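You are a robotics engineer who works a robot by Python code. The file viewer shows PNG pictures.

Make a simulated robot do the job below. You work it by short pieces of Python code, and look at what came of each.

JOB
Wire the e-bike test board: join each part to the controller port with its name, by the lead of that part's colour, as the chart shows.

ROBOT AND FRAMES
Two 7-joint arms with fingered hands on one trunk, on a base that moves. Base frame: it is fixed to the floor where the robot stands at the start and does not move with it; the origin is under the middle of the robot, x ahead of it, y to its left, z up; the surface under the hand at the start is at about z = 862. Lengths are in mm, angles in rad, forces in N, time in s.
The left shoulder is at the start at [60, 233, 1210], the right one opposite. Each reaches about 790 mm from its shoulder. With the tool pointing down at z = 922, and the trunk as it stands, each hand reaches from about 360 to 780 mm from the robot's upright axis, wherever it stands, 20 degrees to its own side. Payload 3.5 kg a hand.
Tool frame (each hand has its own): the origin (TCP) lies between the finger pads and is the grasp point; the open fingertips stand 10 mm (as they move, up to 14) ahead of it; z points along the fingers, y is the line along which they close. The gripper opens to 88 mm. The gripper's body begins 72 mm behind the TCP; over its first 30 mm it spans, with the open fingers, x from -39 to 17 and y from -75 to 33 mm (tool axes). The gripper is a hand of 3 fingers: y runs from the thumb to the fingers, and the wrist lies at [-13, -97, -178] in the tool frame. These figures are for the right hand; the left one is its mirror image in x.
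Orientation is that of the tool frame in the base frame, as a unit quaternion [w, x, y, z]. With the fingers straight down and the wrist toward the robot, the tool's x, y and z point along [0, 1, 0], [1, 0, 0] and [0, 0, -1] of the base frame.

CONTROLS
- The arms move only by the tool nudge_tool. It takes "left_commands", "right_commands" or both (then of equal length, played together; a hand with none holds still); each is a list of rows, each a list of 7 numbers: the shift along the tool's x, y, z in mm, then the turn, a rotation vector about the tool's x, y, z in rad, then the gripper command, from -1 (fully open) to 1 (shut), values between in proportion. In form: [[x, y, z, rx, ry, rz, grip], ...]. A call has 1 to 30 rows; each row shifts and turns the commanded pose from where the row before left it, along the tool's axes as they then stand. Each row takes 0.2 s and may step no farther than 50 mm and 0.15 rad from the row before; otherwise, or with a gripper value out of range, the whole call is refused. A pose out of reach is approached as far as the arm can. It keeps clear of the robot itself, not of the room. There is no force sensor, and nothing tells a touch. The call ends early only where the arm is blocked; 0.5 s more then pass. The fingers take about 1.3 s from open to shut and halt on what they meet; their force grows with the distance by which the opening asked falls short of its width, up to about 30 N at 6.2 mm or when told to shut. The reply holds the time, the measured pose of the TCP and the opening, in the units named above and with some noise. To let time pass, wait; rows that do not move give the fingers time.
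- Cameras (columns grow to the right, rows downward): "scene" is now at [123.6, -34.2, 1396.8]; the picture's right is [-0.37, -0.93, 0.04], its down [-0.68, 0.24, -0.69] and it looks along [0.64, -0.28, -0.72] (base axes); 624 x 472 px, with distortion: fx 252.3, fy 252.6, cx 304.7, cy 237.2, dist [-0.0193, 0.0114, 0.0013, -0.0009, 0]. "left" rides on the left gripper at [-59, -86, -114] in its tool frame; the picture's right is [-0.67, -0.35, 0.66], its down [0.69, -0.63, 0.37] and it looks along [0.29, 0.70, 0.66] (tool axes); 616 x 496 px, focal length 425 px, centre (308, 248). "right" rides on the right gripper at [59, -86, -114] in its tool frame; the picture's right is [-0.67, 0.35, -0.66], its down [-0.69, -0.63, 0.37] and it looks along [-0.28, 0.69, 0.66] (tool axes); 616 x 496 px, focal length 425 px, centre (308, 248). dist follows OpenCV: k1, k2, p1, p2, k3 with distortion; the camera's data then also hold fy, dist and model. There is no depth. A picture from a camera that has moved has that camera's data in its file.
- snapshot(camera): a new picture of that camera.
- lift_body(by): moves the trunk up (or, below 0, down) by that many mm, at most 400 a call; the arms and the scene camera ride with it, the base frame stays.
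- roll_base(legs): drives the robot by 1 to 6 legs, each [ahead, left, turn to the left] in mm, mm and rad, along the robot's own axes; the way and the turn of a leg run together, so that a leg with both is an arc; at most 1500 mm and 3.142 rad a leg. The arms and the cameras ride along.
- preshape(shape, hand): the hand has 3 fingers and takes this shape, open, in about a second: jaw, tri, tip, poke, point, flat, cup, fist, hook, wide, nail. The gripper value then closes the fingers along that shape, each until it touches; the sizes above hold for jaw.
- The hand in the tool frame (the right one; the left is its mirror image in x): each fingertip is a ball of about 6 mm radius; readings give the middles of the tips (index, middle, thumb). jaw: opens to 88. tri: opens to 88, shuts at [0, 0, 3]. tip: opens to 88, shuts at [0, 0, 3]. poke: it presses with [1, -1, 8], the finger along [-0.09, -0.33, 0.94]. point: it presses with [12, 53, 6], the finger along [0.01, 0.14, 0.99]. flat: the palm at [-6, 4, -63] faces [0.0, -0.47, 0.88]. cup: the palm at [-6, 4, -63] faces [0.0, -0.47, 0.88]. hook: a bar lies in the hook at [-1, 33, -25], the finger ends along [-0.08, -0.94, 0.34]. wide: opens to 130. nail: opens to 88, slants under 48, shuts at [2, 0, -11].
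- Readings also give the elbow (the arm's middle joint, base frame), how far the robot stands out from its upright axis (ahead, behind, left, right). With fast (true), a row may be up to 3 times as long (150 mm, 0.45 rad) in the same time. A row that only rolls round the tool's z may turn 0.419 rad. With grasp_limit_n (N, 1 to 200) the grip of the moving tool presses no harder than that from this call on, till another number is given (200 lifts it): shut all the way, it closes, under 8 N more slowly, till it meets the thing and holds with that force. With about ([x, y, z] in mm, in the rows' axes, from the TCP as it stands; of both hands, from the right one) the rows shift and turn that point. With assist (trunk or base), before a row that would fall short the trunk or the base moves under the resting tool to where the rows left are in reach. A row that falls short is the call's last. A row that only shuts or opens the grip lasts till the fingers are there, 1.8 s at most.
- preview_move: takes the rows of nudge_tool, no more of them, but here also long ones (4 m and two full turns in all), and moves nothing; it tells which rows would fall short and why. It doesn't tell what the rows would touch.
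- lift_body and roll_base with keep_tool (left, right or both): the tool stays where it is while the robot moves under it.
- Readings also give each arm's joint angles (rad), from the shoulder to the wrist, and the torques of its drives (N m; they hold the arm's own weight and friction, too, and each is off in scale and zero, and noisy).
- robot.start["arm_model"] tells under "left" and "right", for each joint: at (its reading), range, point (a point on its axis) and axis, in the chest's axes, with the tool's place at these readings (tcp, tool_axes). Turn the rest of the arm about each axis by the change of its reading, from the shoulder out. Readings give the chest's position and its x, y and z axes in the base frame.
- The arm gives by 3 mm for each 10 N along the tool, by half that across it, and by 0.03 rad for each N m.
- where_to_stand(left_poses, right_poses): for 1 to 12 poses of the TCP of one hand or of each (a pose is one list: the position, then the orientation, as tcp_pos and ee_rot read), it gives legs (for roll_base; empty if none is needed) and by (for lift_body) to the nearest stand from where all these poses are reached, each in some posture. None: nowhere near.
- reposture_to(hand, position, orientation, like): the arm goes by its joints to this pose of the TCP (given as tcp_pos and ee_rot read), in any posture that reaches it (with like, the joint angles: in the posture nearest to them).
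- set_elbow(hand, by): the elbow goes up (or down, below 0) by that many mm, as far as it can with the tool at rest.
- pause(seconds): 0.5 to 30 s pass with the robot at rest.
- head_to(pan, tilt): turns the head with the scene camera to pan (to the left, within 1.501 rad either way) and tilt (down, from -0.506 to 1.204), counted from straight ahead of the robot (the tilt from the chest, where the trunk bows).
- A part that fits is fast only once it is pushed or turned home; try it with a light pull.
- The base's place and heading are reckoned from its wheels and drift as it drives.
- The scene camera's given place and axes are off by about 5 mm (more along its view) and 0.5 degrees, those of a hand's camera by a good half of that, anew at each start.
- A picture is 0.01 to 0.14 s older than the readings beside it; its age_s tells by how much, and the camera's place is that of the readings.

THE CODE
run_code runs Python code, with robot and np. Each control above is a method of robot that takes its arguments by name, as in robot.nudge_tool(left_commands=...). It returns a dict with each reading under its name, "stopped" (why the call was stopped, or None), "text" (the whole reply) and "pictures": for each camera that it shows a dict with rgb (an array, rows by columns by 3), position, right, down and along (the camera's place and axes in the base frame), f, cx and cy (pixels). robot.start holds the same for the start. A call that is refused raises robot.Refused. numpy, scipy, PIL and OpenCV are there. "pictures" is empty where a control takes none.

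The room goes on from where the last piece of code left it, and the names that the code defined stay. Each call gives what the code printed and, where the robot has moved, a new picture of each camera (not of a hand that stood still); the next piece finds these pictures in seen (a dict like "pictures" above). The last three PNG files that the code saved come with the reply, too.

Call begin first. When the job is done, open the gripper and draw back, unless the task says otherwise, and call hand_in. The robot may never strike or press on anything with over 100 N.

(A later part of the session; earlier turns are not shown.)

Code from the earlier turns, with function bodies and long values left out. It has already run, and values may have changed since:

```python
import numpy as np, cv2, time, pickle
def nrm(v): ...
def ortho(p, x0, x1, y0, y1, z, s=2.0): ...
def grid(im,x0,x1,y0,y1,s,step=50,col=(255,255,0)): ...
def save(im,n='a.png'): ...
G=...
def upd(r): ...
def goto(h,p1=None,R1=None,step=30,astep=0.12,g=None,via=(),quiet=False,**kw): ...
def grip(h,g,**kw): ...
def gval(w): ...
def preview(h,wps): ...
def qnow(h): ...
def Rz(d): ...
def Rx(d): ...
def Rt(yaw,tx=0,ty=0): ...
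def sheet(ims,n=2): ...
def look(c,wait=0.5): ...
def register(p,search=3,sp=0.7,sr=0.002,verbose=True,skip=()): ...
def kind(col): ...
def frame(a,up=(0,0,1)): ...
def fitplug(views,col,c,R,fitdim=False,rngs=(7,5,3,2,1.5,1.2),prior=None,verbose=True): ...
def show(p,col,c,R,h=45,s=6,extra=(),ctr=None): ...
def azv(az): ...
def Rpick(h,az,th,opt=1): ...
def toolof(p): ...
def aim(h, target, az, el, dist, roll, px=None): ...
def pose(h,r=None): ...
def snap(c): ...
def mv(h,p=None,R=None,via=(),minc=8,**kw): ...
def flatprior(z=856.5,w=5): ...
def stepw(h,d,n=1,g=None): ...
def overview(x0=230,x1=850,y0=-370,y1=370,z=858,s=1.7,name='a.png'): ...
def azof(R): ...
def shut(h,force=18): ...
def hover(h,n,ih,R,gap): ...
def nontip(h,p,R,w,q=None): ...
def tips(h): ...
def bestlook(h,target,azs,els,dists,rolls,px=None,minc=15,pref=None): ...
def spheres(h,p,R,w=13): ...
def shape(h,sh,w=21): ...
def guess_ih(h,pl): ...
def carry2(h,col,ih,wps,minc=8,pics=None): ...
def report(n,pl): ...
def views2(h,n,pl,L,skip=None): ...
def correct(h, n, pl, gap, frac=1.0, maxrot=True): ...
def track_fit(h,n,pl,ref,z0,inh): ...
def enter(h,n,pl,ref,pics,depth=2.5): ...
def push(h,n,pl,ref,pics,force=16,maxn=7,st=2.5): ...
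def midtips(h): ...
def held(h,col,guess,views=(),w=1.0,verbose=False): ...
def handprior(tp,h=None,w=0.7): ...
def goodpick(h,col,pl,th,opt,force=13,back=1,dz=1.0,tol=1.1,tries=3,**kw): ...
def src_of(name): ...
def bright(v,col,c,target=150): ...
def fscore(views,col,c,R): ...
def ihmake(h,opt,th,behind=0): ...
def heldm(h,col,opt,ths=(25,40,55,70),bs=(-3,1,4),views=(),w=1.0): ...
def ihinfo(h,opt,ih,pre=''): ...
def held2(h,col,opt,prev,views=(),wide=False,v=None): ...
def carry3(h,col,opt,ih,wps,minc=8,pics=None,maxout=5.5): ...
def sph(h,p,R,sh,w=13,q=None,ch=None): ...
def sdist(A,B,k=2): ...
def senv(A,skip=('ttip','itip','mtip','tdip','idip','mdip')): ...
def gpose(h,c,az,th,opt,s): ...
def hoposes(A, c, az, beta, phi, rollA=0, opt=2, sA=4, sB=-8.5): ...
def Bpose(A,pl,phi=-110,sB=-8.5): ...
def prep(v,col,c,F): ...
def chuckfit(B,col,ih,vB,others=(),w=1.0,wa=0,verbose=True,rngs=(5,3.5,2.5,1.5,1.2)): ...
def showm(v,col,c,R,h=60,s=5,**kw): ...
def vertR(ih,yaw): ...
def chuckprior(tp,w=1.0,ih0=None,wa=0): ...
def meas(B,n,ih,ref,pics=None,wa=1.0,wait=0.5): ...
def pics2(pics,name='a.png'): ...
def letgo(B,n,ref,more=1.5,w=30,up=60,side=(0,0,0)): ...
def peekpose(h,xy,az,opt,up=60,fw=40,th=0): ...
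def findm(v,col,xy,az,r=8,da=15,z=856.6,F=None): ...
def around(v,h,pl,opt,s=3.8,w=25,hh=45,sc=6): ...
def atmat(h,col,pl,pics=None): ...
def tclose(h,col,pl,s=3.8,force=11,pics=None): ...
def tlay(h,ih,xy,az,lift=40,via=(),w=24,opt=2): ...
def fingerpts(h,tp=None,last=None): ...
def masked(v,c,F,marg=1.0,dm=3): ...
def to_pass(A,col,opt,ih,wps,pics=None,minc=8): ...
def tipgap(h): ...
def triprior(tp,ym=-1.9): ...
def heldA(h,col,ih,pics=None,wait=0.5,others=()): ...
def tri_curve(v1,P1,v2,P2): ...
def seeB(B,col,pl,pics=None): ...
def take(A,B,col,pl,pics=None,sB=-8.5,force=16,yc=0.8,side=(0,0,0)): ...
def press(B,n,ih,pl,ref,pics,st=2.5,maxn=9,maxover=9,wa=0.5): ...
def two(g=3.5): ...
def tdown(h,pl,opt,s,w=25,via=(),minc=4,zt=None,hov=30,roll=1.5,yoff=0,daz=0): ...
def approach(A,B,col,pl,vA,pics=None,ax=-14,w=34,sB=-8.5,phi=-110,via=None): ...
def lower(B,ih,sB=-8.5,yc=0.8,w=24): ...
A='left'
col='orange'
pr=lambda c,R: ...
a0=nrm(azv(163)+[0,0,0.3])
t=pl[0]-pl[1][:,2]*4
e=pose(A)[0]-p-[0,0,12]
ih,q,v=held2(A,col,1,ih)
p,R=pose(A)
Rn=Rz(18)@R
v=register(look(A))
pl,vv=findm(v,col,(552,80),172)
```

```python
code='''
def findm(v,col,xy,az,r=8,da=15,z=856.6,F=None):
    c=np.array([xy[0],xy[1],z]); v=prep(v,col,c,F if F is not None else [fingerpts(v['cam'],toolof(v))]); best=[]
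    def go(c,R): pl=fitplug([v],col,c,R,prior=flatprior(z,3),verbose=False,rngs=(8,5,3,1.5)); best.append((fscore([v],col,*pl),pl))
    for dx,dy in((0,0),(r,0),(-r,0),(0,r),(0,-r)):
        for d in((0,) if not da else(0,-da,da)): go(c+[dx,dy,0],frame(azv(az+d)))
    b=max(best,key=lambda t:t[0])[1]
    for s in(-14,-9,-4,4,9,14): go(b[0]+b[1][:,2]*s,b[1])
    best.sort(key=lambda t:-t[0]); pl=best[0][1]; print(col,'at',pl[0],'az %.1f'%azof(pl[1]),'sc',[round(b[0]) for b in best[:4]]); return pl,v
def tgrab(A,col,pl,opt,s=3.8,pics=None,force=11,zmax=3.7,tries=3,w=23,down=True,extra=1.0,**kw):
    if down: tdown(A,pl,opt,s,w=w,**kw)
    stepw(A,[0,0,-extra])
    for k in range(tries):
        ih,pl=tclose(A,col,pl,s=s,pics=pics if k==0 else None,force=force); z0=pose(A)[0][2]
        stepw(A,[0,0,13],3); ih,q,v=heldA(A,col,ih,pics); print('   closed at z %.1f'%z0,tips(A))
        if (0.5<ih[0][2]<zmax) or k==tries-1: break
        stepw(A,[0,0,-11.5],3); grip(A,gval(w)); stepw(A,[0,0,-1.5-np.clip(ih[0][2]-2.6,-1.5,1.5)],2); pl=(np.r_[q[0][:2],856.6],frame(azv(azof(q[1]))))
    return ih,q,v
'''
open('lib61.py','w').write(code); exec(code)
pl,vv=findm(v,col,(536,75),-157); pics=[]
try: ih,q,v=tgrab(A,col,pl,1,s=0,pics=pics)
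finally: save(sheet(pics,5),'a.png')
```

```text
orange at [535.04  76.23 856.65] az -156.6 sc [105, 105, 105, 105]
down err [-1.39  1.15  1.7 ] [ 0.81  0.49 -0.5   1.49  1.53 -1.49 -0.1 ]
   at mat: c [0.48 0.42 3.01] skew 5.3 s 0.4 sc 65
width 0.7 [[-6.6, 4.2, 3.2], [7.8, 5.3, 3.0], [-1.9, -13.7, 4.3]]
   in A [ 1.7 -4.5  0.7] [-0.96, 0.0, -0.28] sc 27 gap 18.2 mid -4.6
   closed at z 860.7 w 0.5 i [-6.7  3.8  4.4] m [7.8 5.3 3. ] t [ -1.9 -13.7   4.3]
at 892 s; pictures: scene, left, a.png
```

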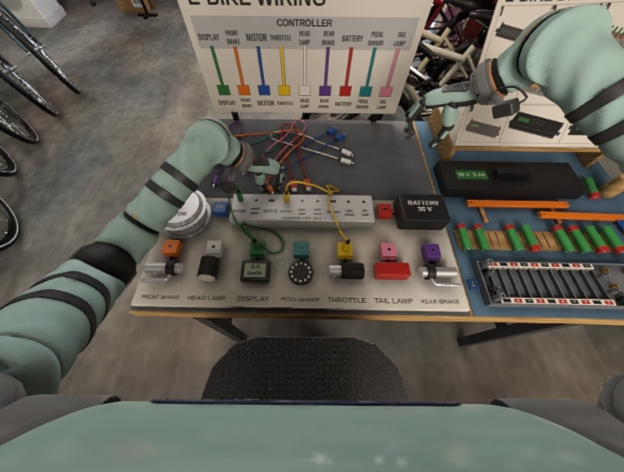

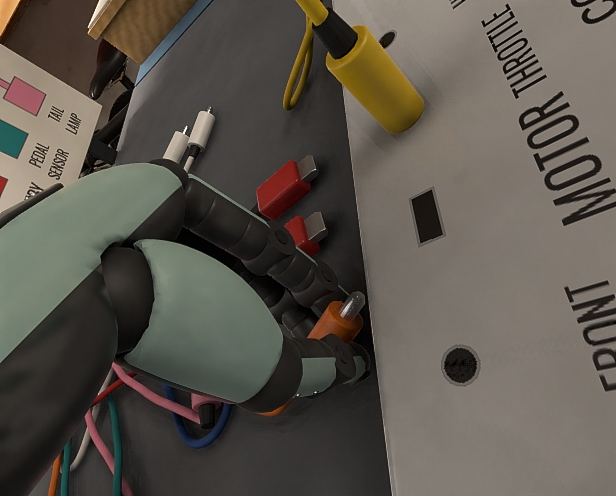

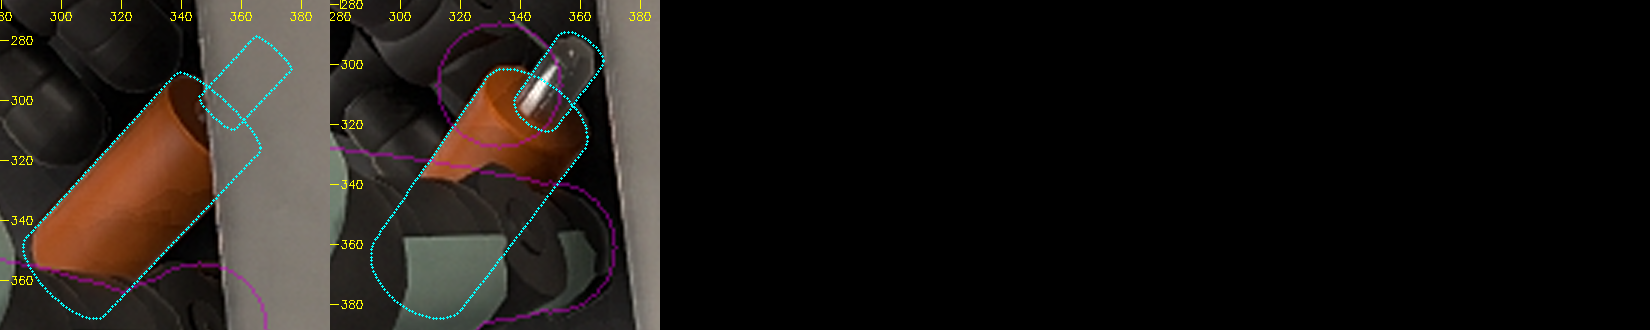

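```python
pics=[]
R=pose(A)[1]
for p,az in(([560,60,880],-152),([590,-30,888],-140),([605,-125,880],-122)):
    mv(A,p,Rpick(A,az,0,1),step=12,astep=0.08,minc=4); print(tipgap(A)); pics.append(snap(A)['rgb'])
    if tipgap(A)[0]<15: break
save(sheet(pics,3),'a.png')
```

```text
left at [560.88  58.28 882.9 ] err [ 0.88 -1.72  2.9 ] ang 0.009 w 0.5
   q [ 0.91  0.44 -0.51  1.4   1.47 -1.52  0.02] clr (21.0, 'itip', 'table')
(np.float64(18.25), np.float64(-4.574999999999999))
left at [588.14 -29.01 888.6 ] err [-1.86  0.99  0.6 ] ang 0.009 w 0.5
   q [ 1.05  0.24 -0.59  1.21  1.19 -1.4   0.27] clr (25.6, 'itip', 'table')
(np.float64(18.5), np.float64(-4.449999999999999))
left at [ 608.46 -125.59  878.9 ] err [ 3.46 -0.59 -1.1 ] ang 0.004 w 0.4
   q [ 1.25 -0.04 -0.65  0.8   0.86 -1.22  0.63] clr (21.0, 'itip', 'table')
(np.float64(17.8), np.float64(-4.1))
at 898 s; pictures: scene, left, a.png
```

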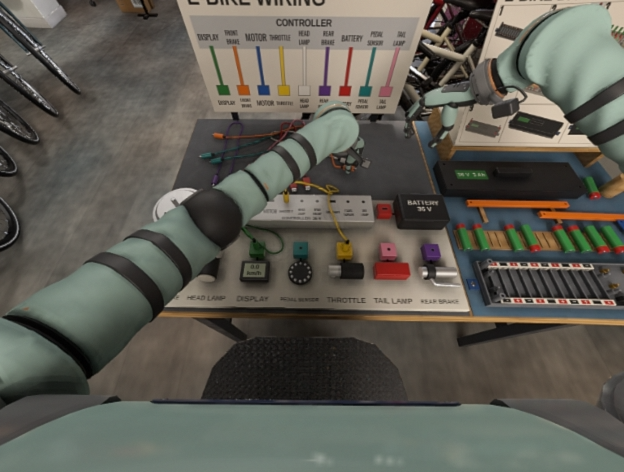

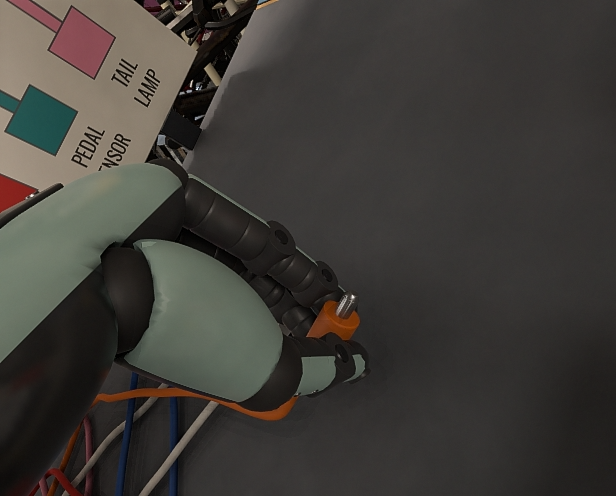

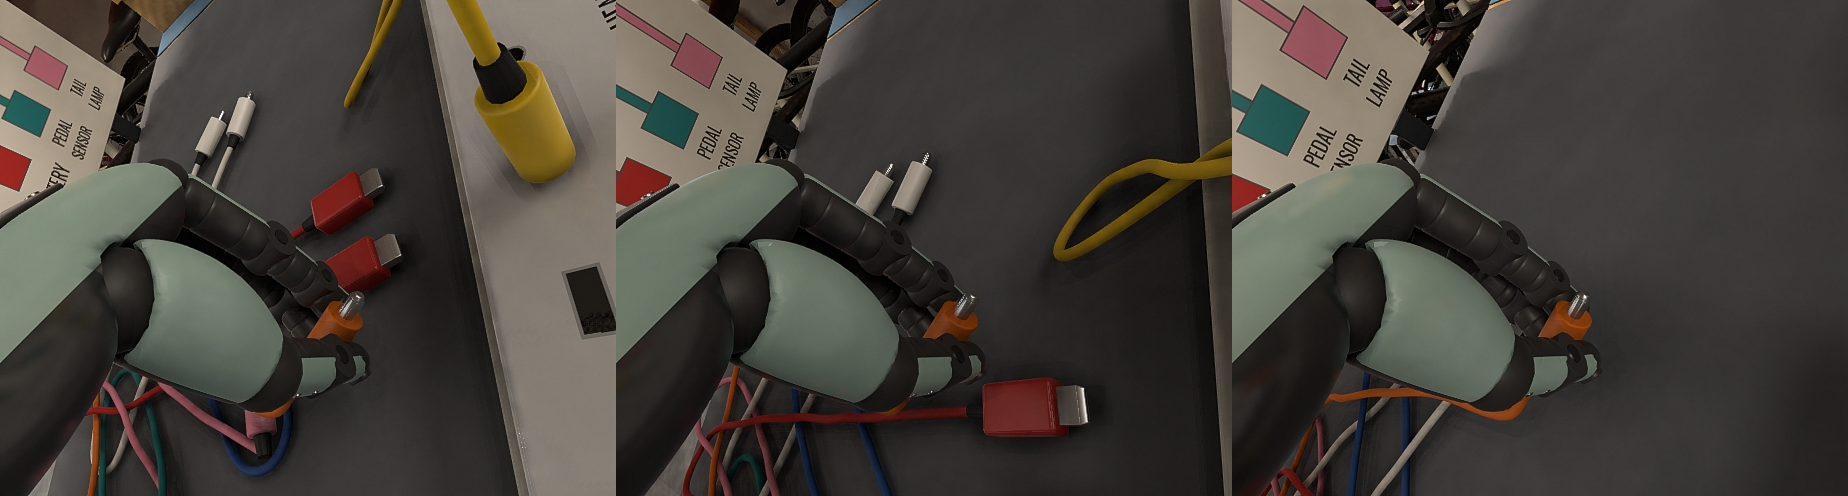

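```python
Rn=Rpick(A,-118,0,1)
mv(A,[600,-150,875],Rn,step=10,minc=4); goto(A,[600,-150,862],Rn,step=4); grip(A,gval(26)); goto(A,[595,-145,930],Rn,step=10)
mv(A,[500,200,1050],Rt(-60,0,-10),via=[([570,-60,1010],Rt(-40))]); sc=overview()
```

```text
left at [ 597.39 -151.25  874.5 ] err [-2.61 -1.25 -0.5 ] ang 0.004 w 0.0
   q [ 1.31 -0.08 -0.78  0.74  0.86 -1.19  0.8 ] clr (16.0, 'itip', 'table')
left at [ 601.05 -148.35  862.2 ] err [1.05 1.65 0.2 ] ang 0.004 w 0.0
left at [ 592.46 -145.14  930.3 ] err [-2.54 -0.14  0.3 ] ang 0.011 w 25.4
left at [ 500.35  200.83 1050.8 ] err [0.35 0.83 0.8 ] ang 0.010 w 25.4
   q [ 1.03  1.07 -0.51  1.66  2.26 -1.68  0.21] clr (74.3, 'palm', 'right_ipip')
at 908 s; pictures: scene, left, a.png
```

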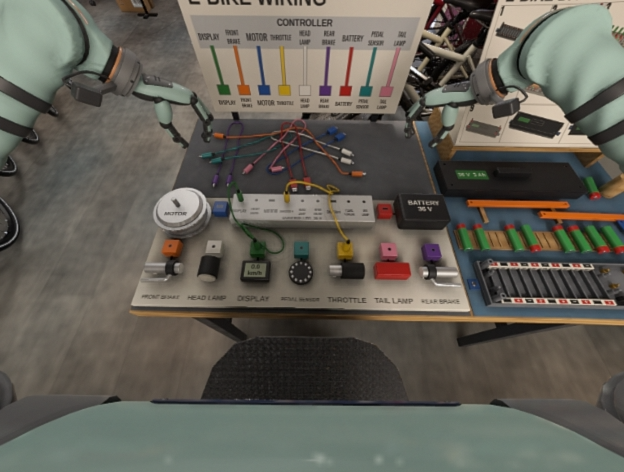

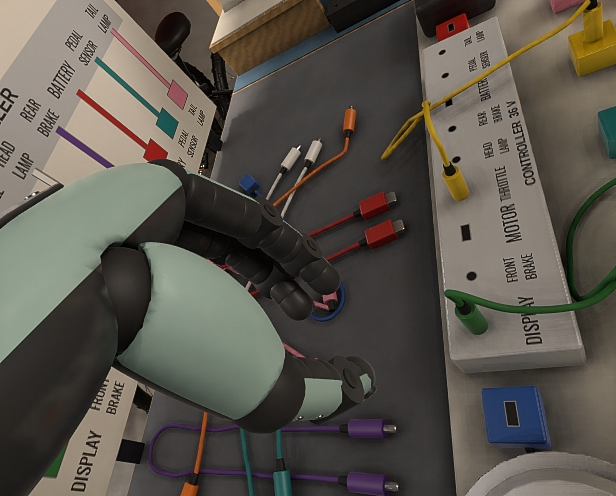

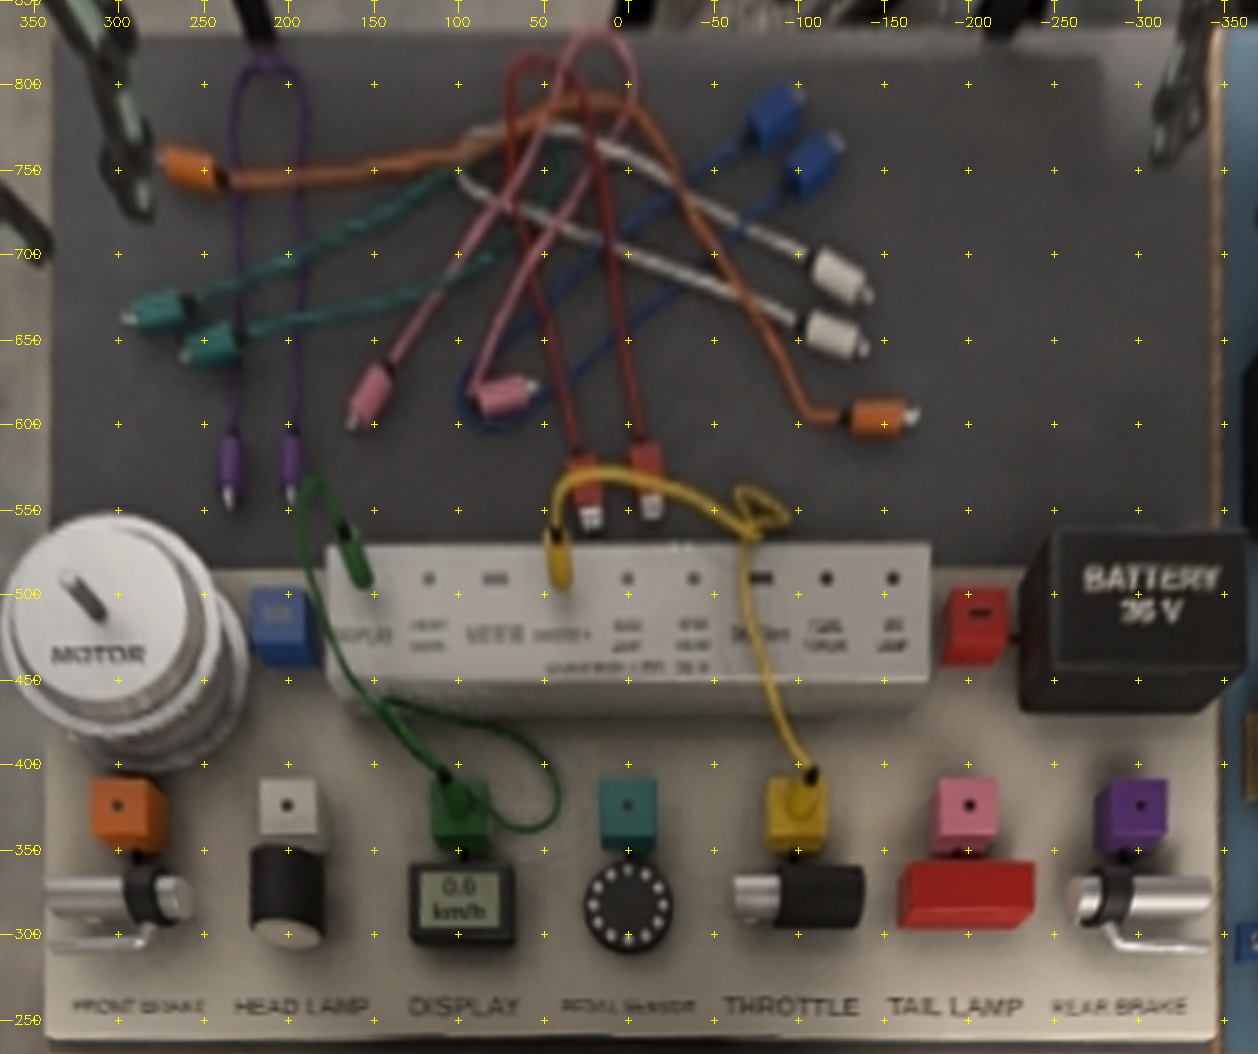

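```python
A='right'; grip(A,gval(23))
p,R=peekpose(A,(604,-147),-90,2,up=70,fw=40); mv(A,p,R)
v=register(look(A)); vl=register(look('left',0)); pl,vv=findm(v,col,(604,-147),-90)
q=fitplug([vv,bright(vl,col,pl[0])],col,*pl,prior=lambda c,R:np.array([R[2,2]*30]))
q1=fitplug([vv],col,*pl,prior=lambda c,R:np.array([R[2,2]*30]))
save(sheet([showm(vv,col,*q,h=55,s=5),showm(vl,col,*q,h=55,s=5)]),'a.png')
```

```text
right at [ 605.22 -187.13  926.1 ] err [ 1.22 -0.13 -0.9 ] ang 0.008 w 20.9
   q [ 1.11  0.84 -0.92  1.6   1.18 -1.48  1.38] clr (68.0, 'itip', 'table')
right reg 0 rms -1.00 d [0. 0. 0.] [0. 0. 0.]
left reg 8 rms 0.08 d [-0.99  0.59 -0.81] [-0.91 -3.25 -1.26]
orange at [ 603.07 -145.23  856.71] az -96.4 sc [74, 74, 74, 73]
orange c [ 600.63 -144.79  862.58] axis [-0.109, -0.994, 0.009] az -96.2 n [(121, 134), (30, 43)] mad 0.13 
orange c [ 600.74 -144.82  862.31] axis [-0.109, -0.994, 0.012] az -96.3 n [(121, 134)] mad 0.11
at 913 s; pictures: scene, right, a.png
```

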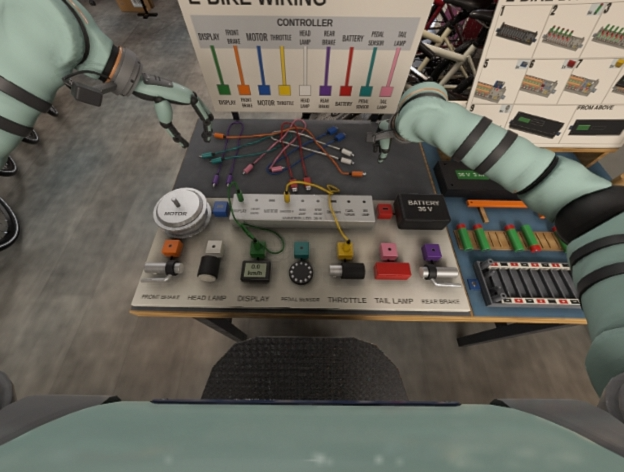

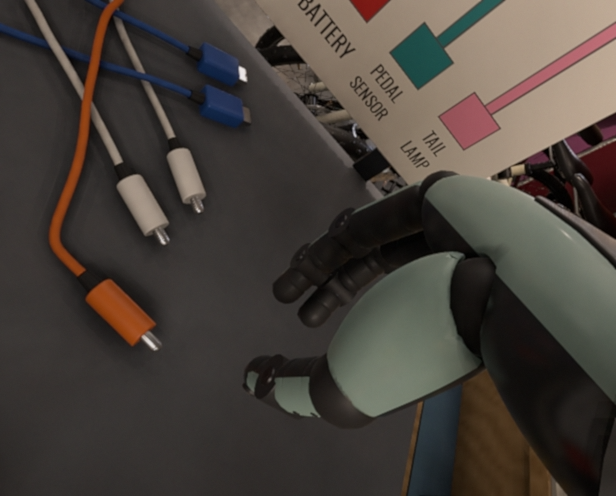

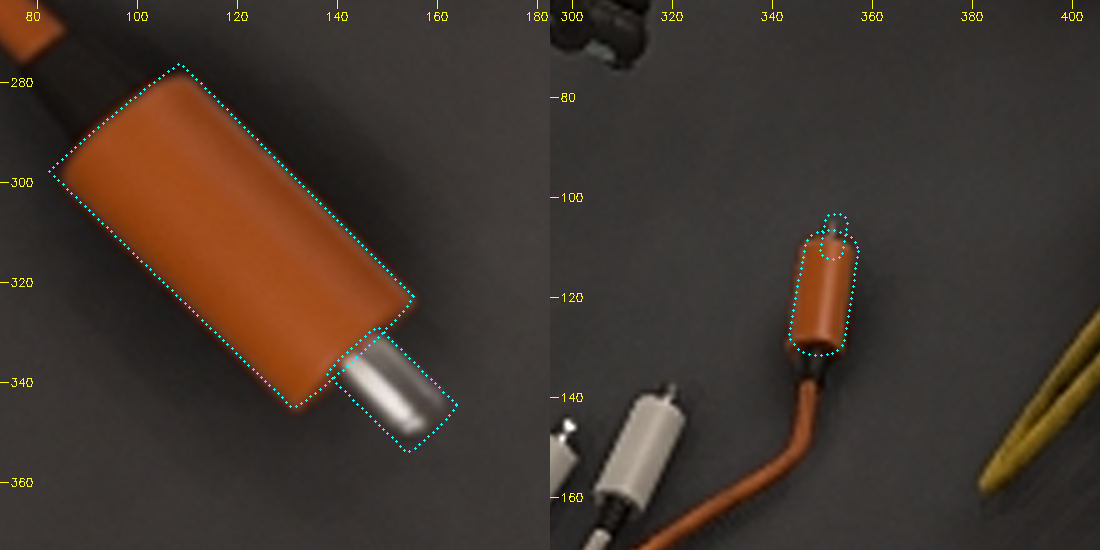

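```python
code='''
ZT=860.6; ZP=858.3
def tdown(h,pl,opt,s,w=25,via=(),minc=4,zt=None,hov=30,roll=1.3,yoff=0,daz=0):
    az=azof(pl[1]); R=Rpick(h,az+daz,0,opt)@Rx(-roll); p=pl[0]+azv(az)*s+R[:,1]*(0.8+yoff); p[2]=zt or ZT
    c=nontip(h,p,R,w)
    if c[0][0]<minc: raise RuntimeError('pick clearance %s'%c)
    if abs(G.last[h+'_grip_width']-w)>2.5: grip(h,gval(w))
    mv(h,p+[0,0,hov],R,via=via,minc=minc,quiet=True)
    t=preview(h,[(p,R)])['text']
    if not t.startswith('every'): raise RuntimeError(t[:300])
    goto(h,p+[0,0,16],R,step=8,quiet=True); e1=pose(h)[0]-p-[0,0,16]
    stepw(h,-e1*0.7+[0,0,-8],2); e2=pose(h)[0]-p-[0,0,8]; e=(e2+e1*0.3)/2; e[2]=0
    stepw(h,-e,1); z8=(p[2]+8+e2[2]+pose(h)[0][2])/2; touch(h,z8,p[2]); print('   down err',pose(h)[0]-p,qnow(h))
def touch(h,z8,zt,deep=2.5,keep=0.8):
    D=z8-zt+deep; stepw(h,[0,0,-D],4); z0=pose(h)[0][2]; upd(robot.pause(seconds=0.5)); z0=(z0+pose(h)[0][2])/2; over=D-(z8-z0)
    if over>keep+0.3: stepw(h,[0,0,over-keep],1)
    print('   touch at %.1f over %.1f now %.1f'%(z0,over,pose(h)[0][2])); G.ztouch=z0
def tgrab(A,col,pl,opt,s=3.8,pics=None,force=11,zmax=4.3,tries=3,w=23,down=True,**kw):
    if down: tdown(A,pl,opt,s,w=w,**kw)
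    for k in range(tries):
        ih,pl=tclose(A,col,pl,s=s,pics=pics if k==0 else None,force=force); z0=pose(A)[0][2]
        stepw(A,[0,0,13],3); ih,q,v=heldA(A,col,ih,pics); print('   closed at z %.1f'%z0,tips(A))
        if (0.5<ih[0][2]<zmax and abs(ih[1][2,2])<0.15) or k==tries-1: break
        stepw(A,[0,0,-11.5],3); grip(A,gval(w)); stepw(A,[0,0,-1.5-np.clip(ih[0][2]-3.2,-1.2,1.2)],2); pl=(np.r_[q[0][:2],ZP],frame(azv(azof(q[1]))))
    return ih,q,v
_findm=findm
def findm(v,col,xy,az,z=None,**kw): return _findm(v,col,xy,az,z=z or ZP,**kw)
'''
open('lib62.py','w').write(code); exec(code)
pl,vv=findm(v,col,(603,-145),-96,da=0); pics=[]
try: ih,q,v=tgrab(A,col,pl,2,s=3.5,pics=pics)
finally: save(sheet(pics,5),'a.png')
```

```text
orange at [ 602.4  -144.95  858.42] az -96.4 sc [90, 90, 89, 87]
   touch at 860.0 over 1.9 now 859.9
   down err [-0.88 -1.13 -0.7 ] [ 1.06  0.68 -0.99  1.51  0.97 -1.49  1.59]
   at mat: c [4.48 0.66 2.84] skew 3.8 s 4.4 sc 83
width 6.5 [[8.2, 7.4, 4.1], [-8.4, 7.0, 3.5], [0.2, -12.2, 2.0]]
   in A [ 5.1 -3.4  1.1] [-0.97, 0.01, -0.23] sc 78 gap 19.4 mid -2.5
   closed at z 860.0 w 6.5 i [8.2 7.4 4.1] m [-8.4  7.   3.5] t [  0.2 -12.2   2. ]
   at mat: c [ 5.71 -1.1   2.79] skew 7.4 s 5.8 sc 85
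   at mat: c [ 3.67 -2.41  2.76] skew 7.4 s 4.0 sc 78
width 7.1 [[6.8, 8.6, 2.9], [-6.1, 8.9, 3.7], [0.1, -10.6, 2.2]]
   in A [ 3.1 -1.5  1.6] [-0.97, 0.01, -0.23] sc 67 gap 19.4 mid -0.9
   closed at z 861.0 w 7.1 i [6.8 8.6 2.9] m [-6.1  8.9  3.7] t [  0.1 -10.6   2.2]
   at mat: c [ 3.9  -0.83  2.93] skew 9.0 s 4.0 sc 91
width 8.4 [[6.5, 9.3, 2.2], [-6.9, 9.8, 3.4], [-0.2, -9.5, 2.3]]
   in A [ 2.8 -0.4  4.1] [-0.95, -0.01, -0.3] sc 55 gap 19.1 mid 0.0
   closed at z 861.6 w 8.4 i [6.5 9.3 2.2] m [-6.9  9.8  3.4] t [-0.2 -9.5  2.3]
at 938 s; pictures: scene, right, a.png
```

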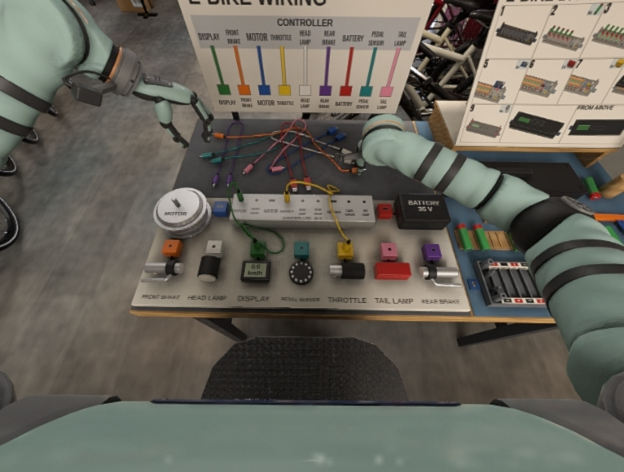

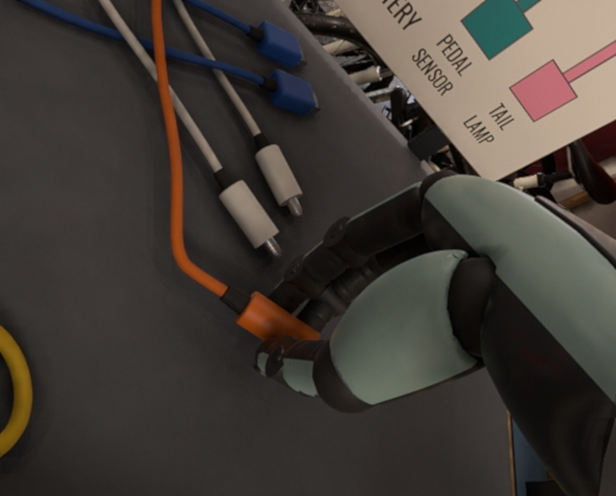

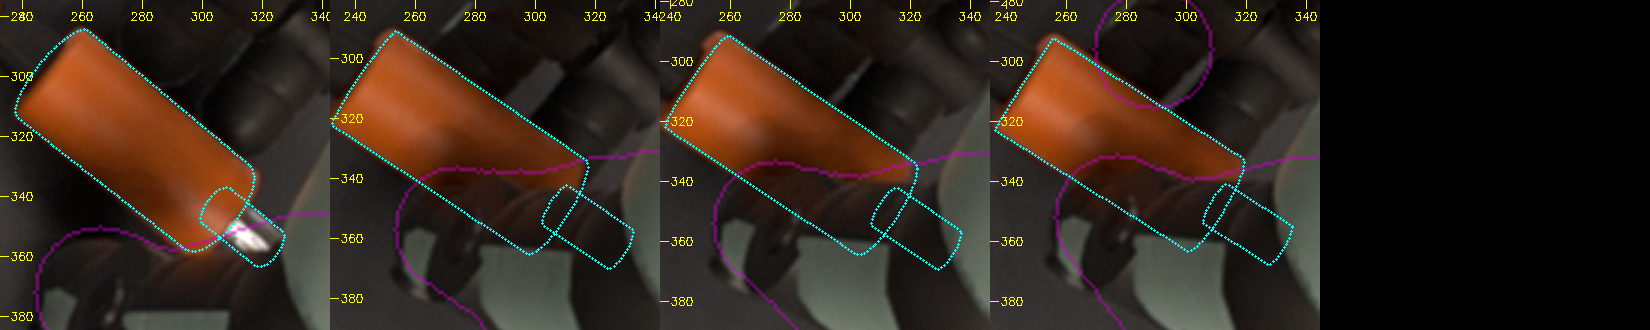

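```python
code='''
def Rtri(h,az,opt,th=12):
    return Rpick(h,az,th,opt)@Rx(-np.degrees((0.9+7.3*abs(np.sin(np.radians(th))))/34))
def tdown(h,pl,opt,s,w=25,via=(),minc=4,hov=30,th=12,yoff=0,daz=0,zt=None):
    az=azof(pl[1]); R=Rtri(h,az+daz,opt,th); p=pl[0]+azv(az)*s-R@[0,-0.8-yoff,2.8]; G.dzt=0.7*abs(th)/12; p[2]=zt or ZT+G.dzt
    c=nontip(h,p,R,w)
    if c[0][0]<minc: raise RuntimeError('pick clearance %s'%c)
    if abs(G.last[h+'_grip_width']-w)>2.5: grip(h,gval(w))
    mv(h,p+[0,0,hov],R,via=via,minc=minc,quiet=True)
    t=preview(h,[(p,R)])['text']
    if not t.startswith('every'): raise RuntimeError(t[:300])
    goto(h,p+[0,0,16],R,step=8,quiet=True); e1=pose(h)[0]-p-[0,0,16]
    stepw(h,-e1*0.7+[0,0,-8],2); e2=pose(h)[0]-p-[0,0,8]; e=(e2+e1*0.3)/2; e[2]=0
    stepw(h,-e,1); z8=(p[2]+8+e2[2]+pose(h)[0][2])/2; touch(h,z8,p[2]); print('   down err',pose(h)[0]-p,qnow(h))
def atmat(h,col,pl,pics=None):
    v=look(h); tp=toolof(v); t,R=tp; z=t[2]-2.5-G.dzt; c=np.array([pl[0][0],pl[0][1],z]); v=prep(v,col,c,[fingerpts(h,tp)]); best=[]
    for d in((0,0,0),(3,0,0),(-3,0,0),(0,3,0),(0,-3,0)):
        q=fitplug([v],col,c+R@np.array(d,float),frame(azv(azof(pl[1]))),prior=flatprior(z,2),verbose=False,rngs=(7,4,2.5,1.5)); best.append((fscore([v],col,*q),q))
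    best.sort(key=lambda x:-x[0]); q=best[0][1]; cl=R.T@(q[0]-t); a=R.T@q[1][:,2]
    print('   at mat: c',cl,'skew %.1f'%np.degrees(np.arcsin(a[1])),'s %.1f'%(([0,-1,2.8]-cl)@a),'sc %d'%best[0][0])
    if pics is not None: pics.append(showm(v,col,*q,h=55,s=3))
    return q,cl,a
def tclose(h,col,pl,s=3.8,force=11,pics=None):
    for k in range(3):
        q,cl,a=atmat(h,col,pl,pics); R=pose(h)[1]; d=R@(cl+a*s-[0,-1,2.8]); d[2]=0; pl=q; dl=R.T@d
        if abs(dl[0])<1.2 and abs(dl[1])<2.8: break
        if np.linalg.norm(d)>12: raise RuntimeError('far off')
        stepw(h,[0,0,2.5],1); stepw(h,d*0.9,2); stepw(h,[0,0,-2.5],2)
    shut(h,force); a=nrm([a[0],0,a[2]])
    return (np.array([cl[0],-2.0,cl[2]]),frame(a,(0,0,-1))),pl
def voff(h,ih):
    ft=np.array(G.last[h+'_fingertips']); c,Rl=ih; a=Rl[:,2]; o=nrm(np.array([0,0,1.])-a*a[2]); m=1 if h=='right' else -1
    T=np.array([[7.3*m,0,3.2],[-7.3*m,0,3.2],[0,0,2.3]]); r=(c-T)@o
    return r if a[0]*m<0 else r[[1,0,2]]     # outward offsets at the rear finger, the front finger, the thumb
def tgrab(A,col,pl,opt,s=3.8,pics=None,force=11,tries=3,w=23,down=True,**kw):
    if down: tdown(A,pl,opt,s,w=w,**kw)
    for k in range(tries):
        ih,pl=tclose(A,col,pl,s=s,pics=pics if k==0 else None,force=force); z0=pose(A)[0][2]
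        stepw(A,[0,0,13],3); ih,q,v=heldA(A,col,ih,pics); o=voff(A,ih); print('   closed at z %.1f'%z0,'offs',o.round(1),tips(A)); m=o[:2].mean()
        if -2.2<m<1.6 or k==tries-1 or kind(col)=='usb': break
        stepw(A,[0,0,-11.5],3); grip(A,gval(w)); stepw(A,[0,0,-1.5-np.clip(m,-1.2,1.2)],2); pl=(np.r_[q[0][:2],ZP],frame(azv(azof(q[1]))))
    return ih,q,v
'''
open('lib63.py','w').write(code); exec(code)
stepw(A,[0,0,-12],3); grip(A,gval(24)); stepw(A,[0,0,12],2)
v=look(A); pl,vv=findm(v,col,q[0][:2],azof(q[1]),da=8,r=4); pics=[showm(vv,col,*pl,h=55,s=3)]
try: ih,q,v=tgrab(A,col,pl,2,s=3.5,pics=pics,hov=18)
finally: save(sheet(pics,5),'a.png')
```

```text
orange at [ 601.67 -143.02  858.38] az -88.1 sc [84, 83, 83, 83]
   touch at 861.4 over 2.6 now 861.9
   down err [0.87 0.87 0.6 ] [ 1.11  0.64 -1.07  1.51  0.91 -1.55  1.48]
   at mat: c [ 3.28 -0.46  2.3 ] skew 1.7 s 3.3 sc 86
width 5.2 [[8.3, 7.1, 4.5], [-5.3, 7.9, 3.2], [-0.7, -13.3, 2.8]]
   in A [ 3.2 -3.6  3.3] [-0.99, 0.01, 0.14] sc 64 gap 20.8 mid -2.9
   closed at z 862.0 offs [-0.4  1.6  1.5] w 5.1 i [8.3 7.1 4.5] m [-5.3  7.9  3.2] t [ -0.7 -13.3   2.8]
at 950 s; pictures: scene, right, a.png
```

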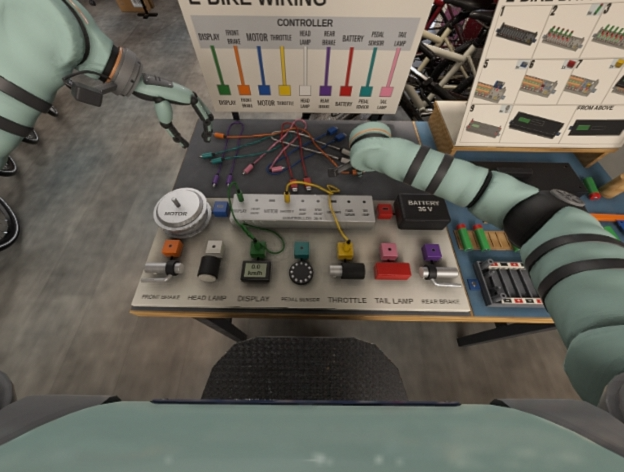

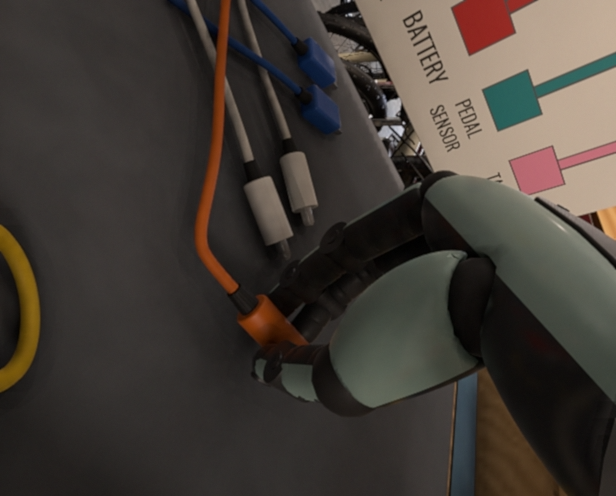

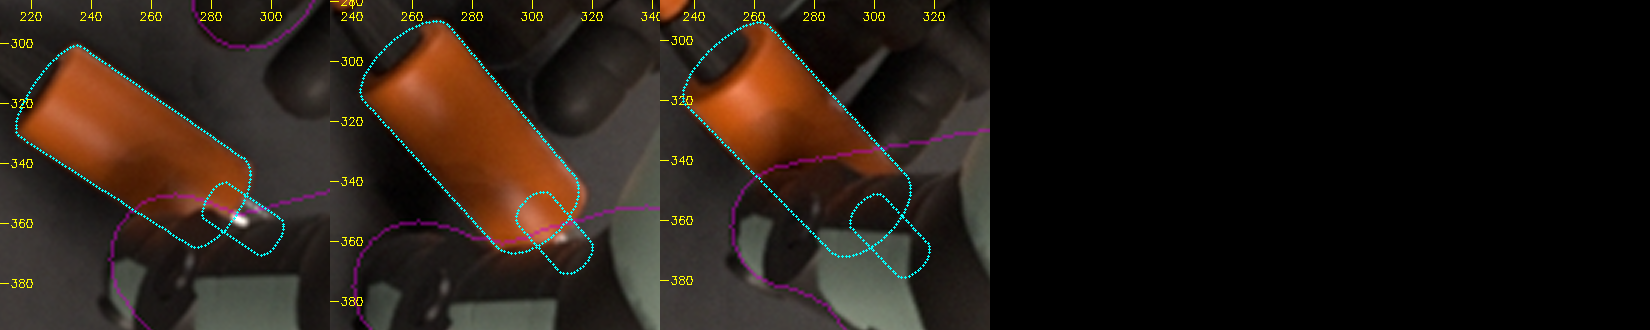

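```python
pics=[]; sp=[]
def scv(): 
    sc=look('scene',0); return np.clip(ortho(sc,500,850,-370,330,858,1.3)*1.25,0,255).astype(np.uint8)
try:
    for c,az in(([625,-220,880],-95),([630,-290,885],-100)):
        R=Rtri(A,az,2,8); mv(A,np.array(c)-R@ih[0],R,step=8,quiet=True); ih,q,v=heldA(A,col,ih,pics); print(voff(A,ih)); sp.append(scv())
finally: save(sheet(pics,5),'b.png'); save(sheet(sp,2),'a.png')
```

```text
in A [ 3.2 -2.6  4.3] [-0.99, 0.01, 0.14] sc 53 gap 20.3 mid -2.0
[0.52 2.61 2.46]
   in A [ 2.8 -2.3  4.9] [-0.99, 0.0, 0.14] sc 40 gap 20.1 mid -2.2
[1.05 3.14 2.98]
at 957 s; pictures: scene, right, b.png, a.png
```

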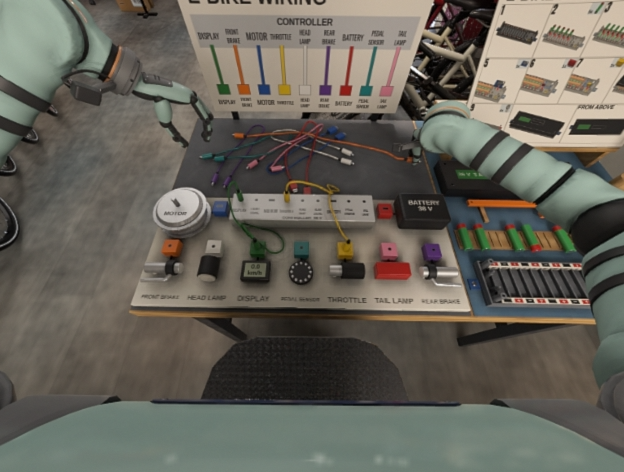

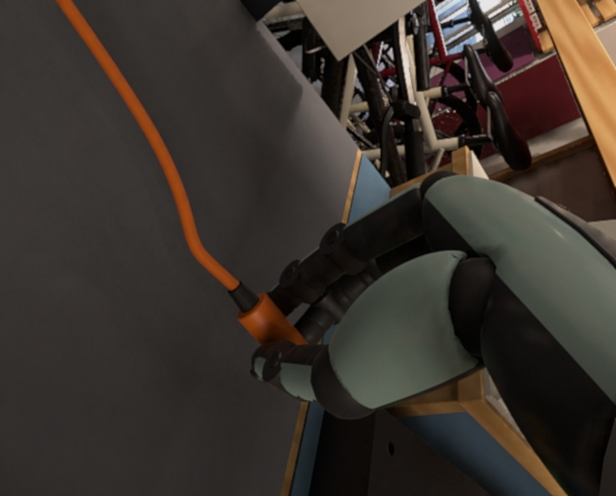

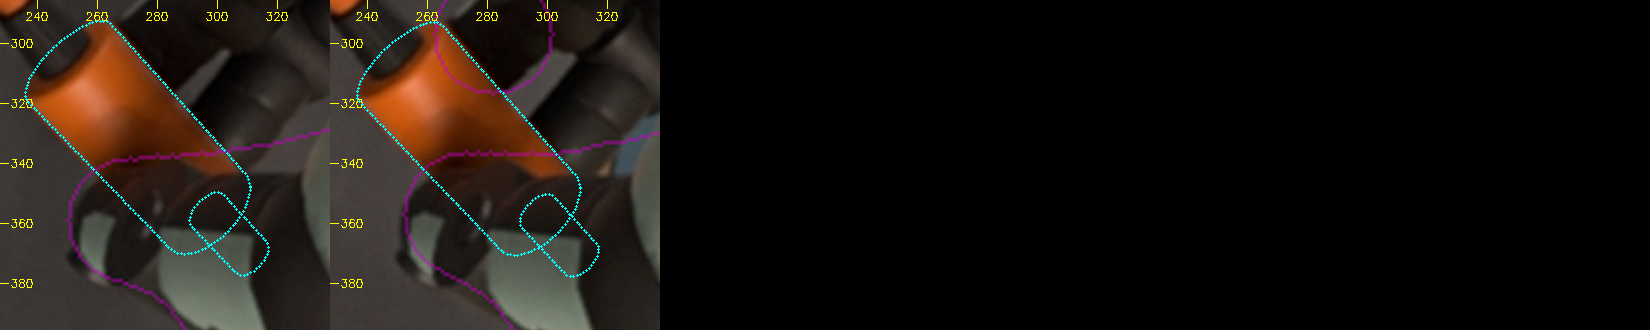

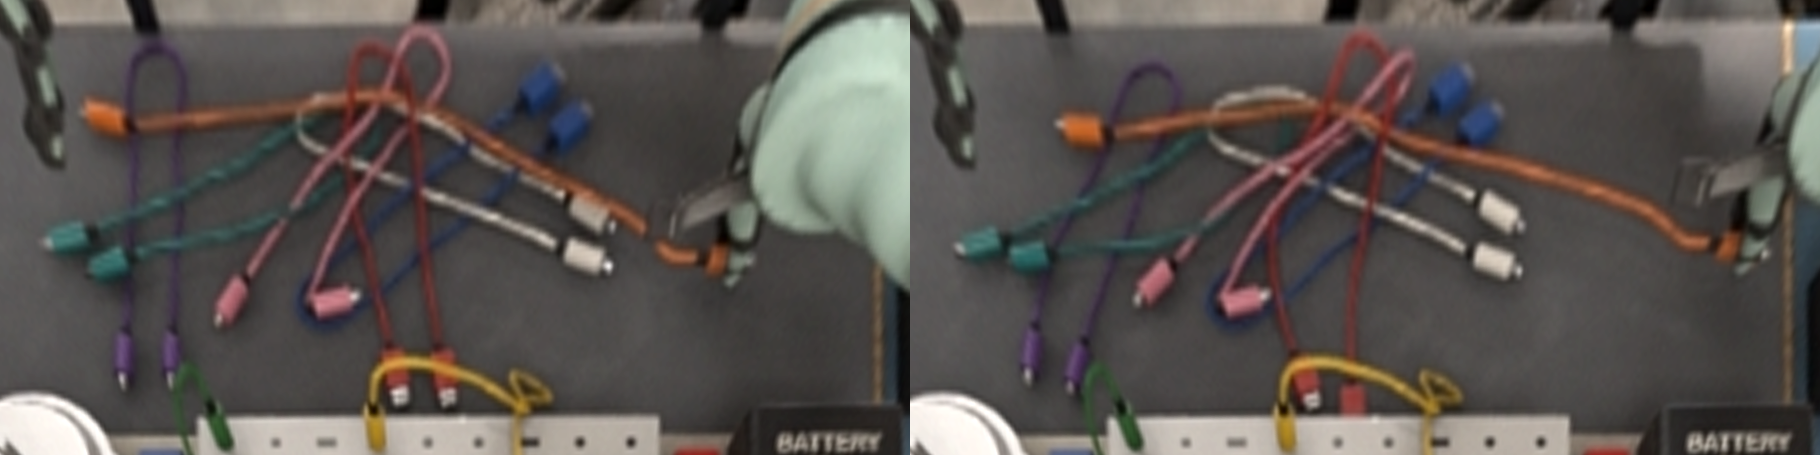

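```python
code='''
def tlay(h,ih,xy,az,lift=35,via=(),w=24,opt=2,up=55,th=None):
    p,R=pose(h); a=ih[1][:,2]; th=np.degrees(np.arcsin(a[2])) if th is None else th
    Rn=Rtri(h,az,opt,float(np.clip(th,-15,15))); pn=np.array([xy[0],xy[1],0.])-Rn@ih[0]; pn[2]=ZT+1.5
    if p[2]<ZT+lift-8: goto(h,[p[0],p[1],ZT+lift],R,step=10,quiet=True)
    mv(h,pn+[0,0,lift],Rn,via=via,step=12,astep=0.08,minc=4,quiet=True); print('   carried',np.round(tipgap(h),1))
    goto(h,pn+[0,0,8],Rn,step=10,quiet=True); goto(h,pn,Rn,step=4,quiet=True); grip(h,gval(w))
    if up: goto(h,pn+[0,0,up],Rn,step=10,quiet=True)
    return np.array([xy[0],xy[1],ZP]),frame(azv(az))
def heapview(h='right',T=(735,10,852),box=(520,845,-260,260),s=3.2,az=25,el=-58,d=340,roll=-20):
    m=1 if h=='right' else -1
    p,R=aim(h,T,az*m,el,d,roll*m,(170,170) if h=='right' else (446,170)); mv(h,p,R,quiet=True); v=register(look(h),verbose=False)
    save(np.clip(grid(ortho(v,*box,854,s),*box,s)*1.4,0,255).astype(np.uint8),'a.png'); return v
'''
open('lib64.py','w').write(code); exec(code)
tlay(A,ih,(575,-235),-112,lift=25)
v=heapview(box=(560,845,-170,230),s=4)
```

```text
carried [20.7 -2.6]
at 966 s; pictures: scene, right, a.png
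```

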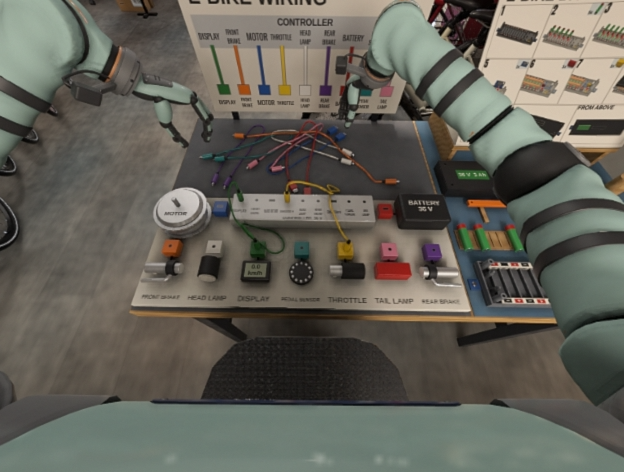

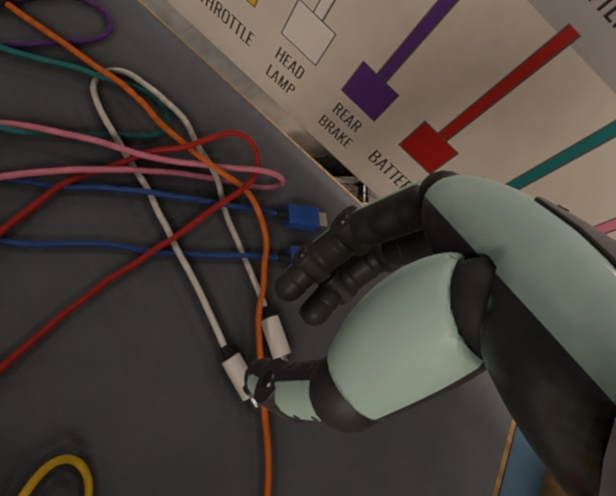

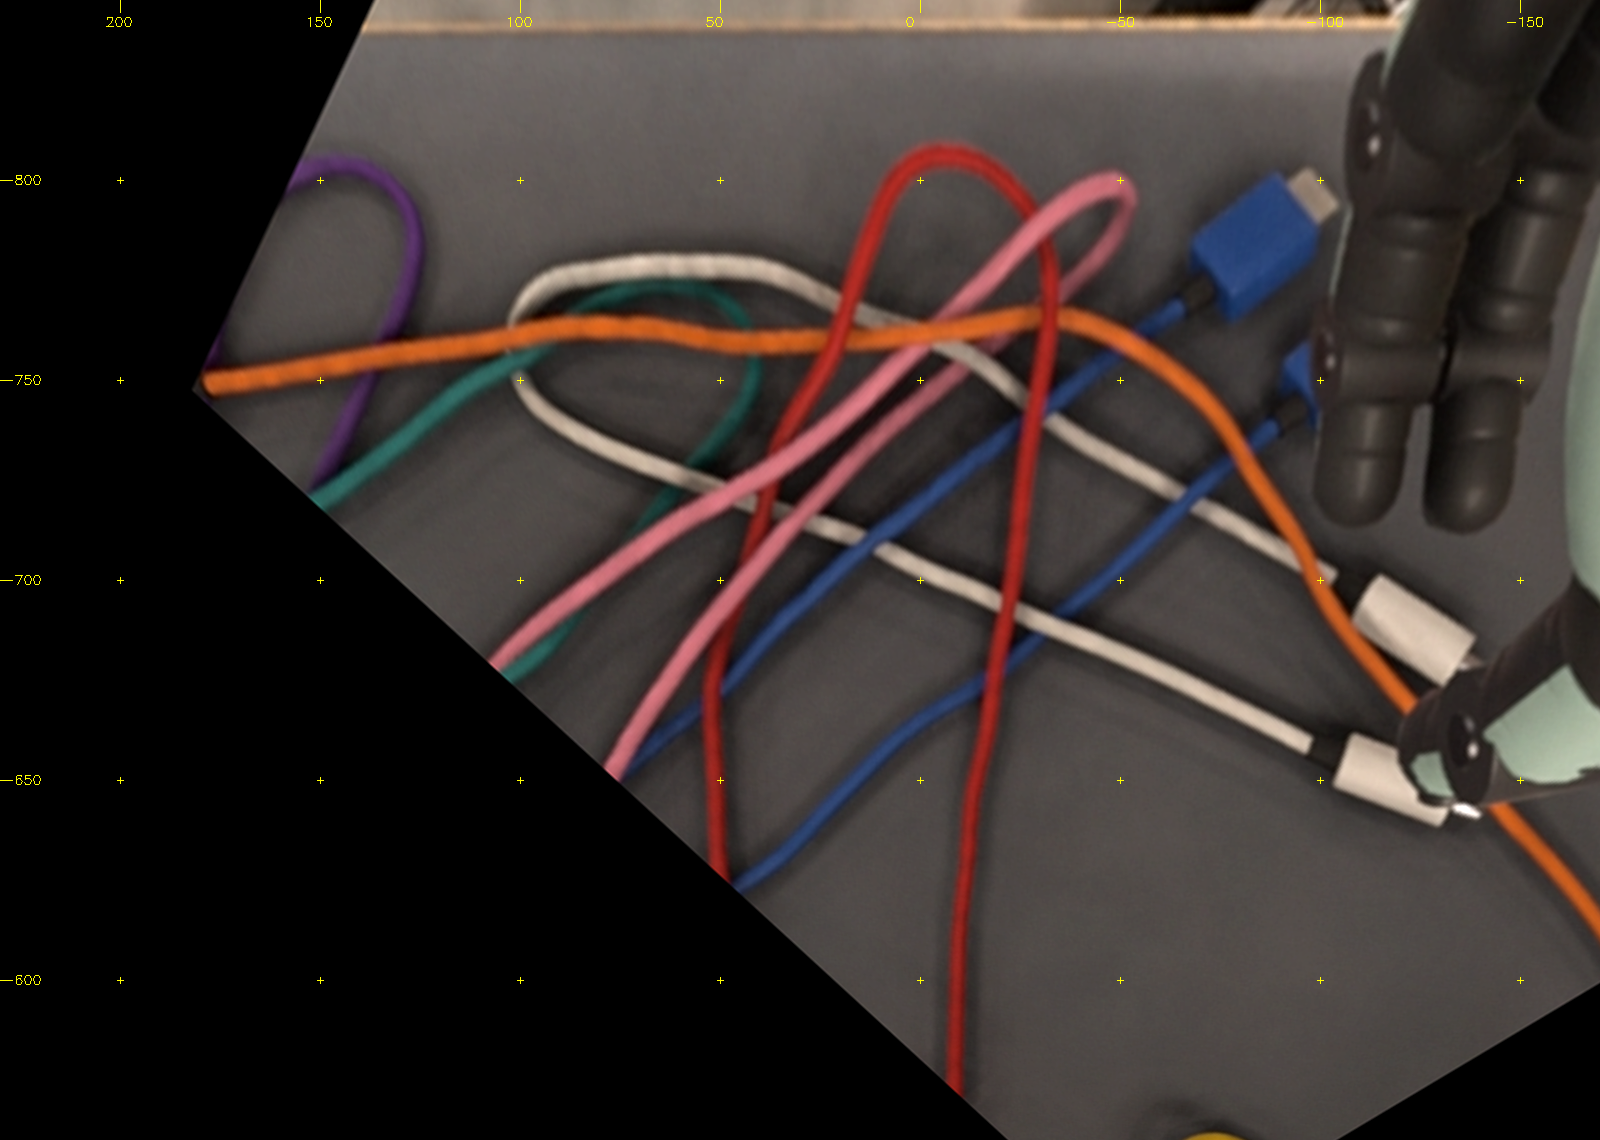

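```python
A='right'; col='red'; grip(A,gval(30))
R=Rpick(A,178,0,1); mv(A,[590,-15,950],R,via=[([620,-60,1000],Rt(55))])
v=register(look(A)); pl,vv=findm(v,col,(538,-10),180,z=858)
save(sheet([showm(vv,col,*pl,h=55,s=5),around(v,A,pl,1,s=-2,w=28)]),'a.png')
```

```text
right at [590.78 -17.57 949.  ] err [ 0.78 -2.57 -1.  ] ang 0.003 w 29.2
   q [ 1.28  0.34 -0.61  0.93  1.9  -1.67 -0.41] clr (91.0, 'itip', 'table')
right reg 2 rms 0.11 d [-0.86 -0.38 -2.33] [-2.61 -0.61  8.54]
red at [535.01 -12.67 858.05] az -178.0 sc [109, 109, 109, 107]
at 970 s; pictures: scene, right, a.png
```

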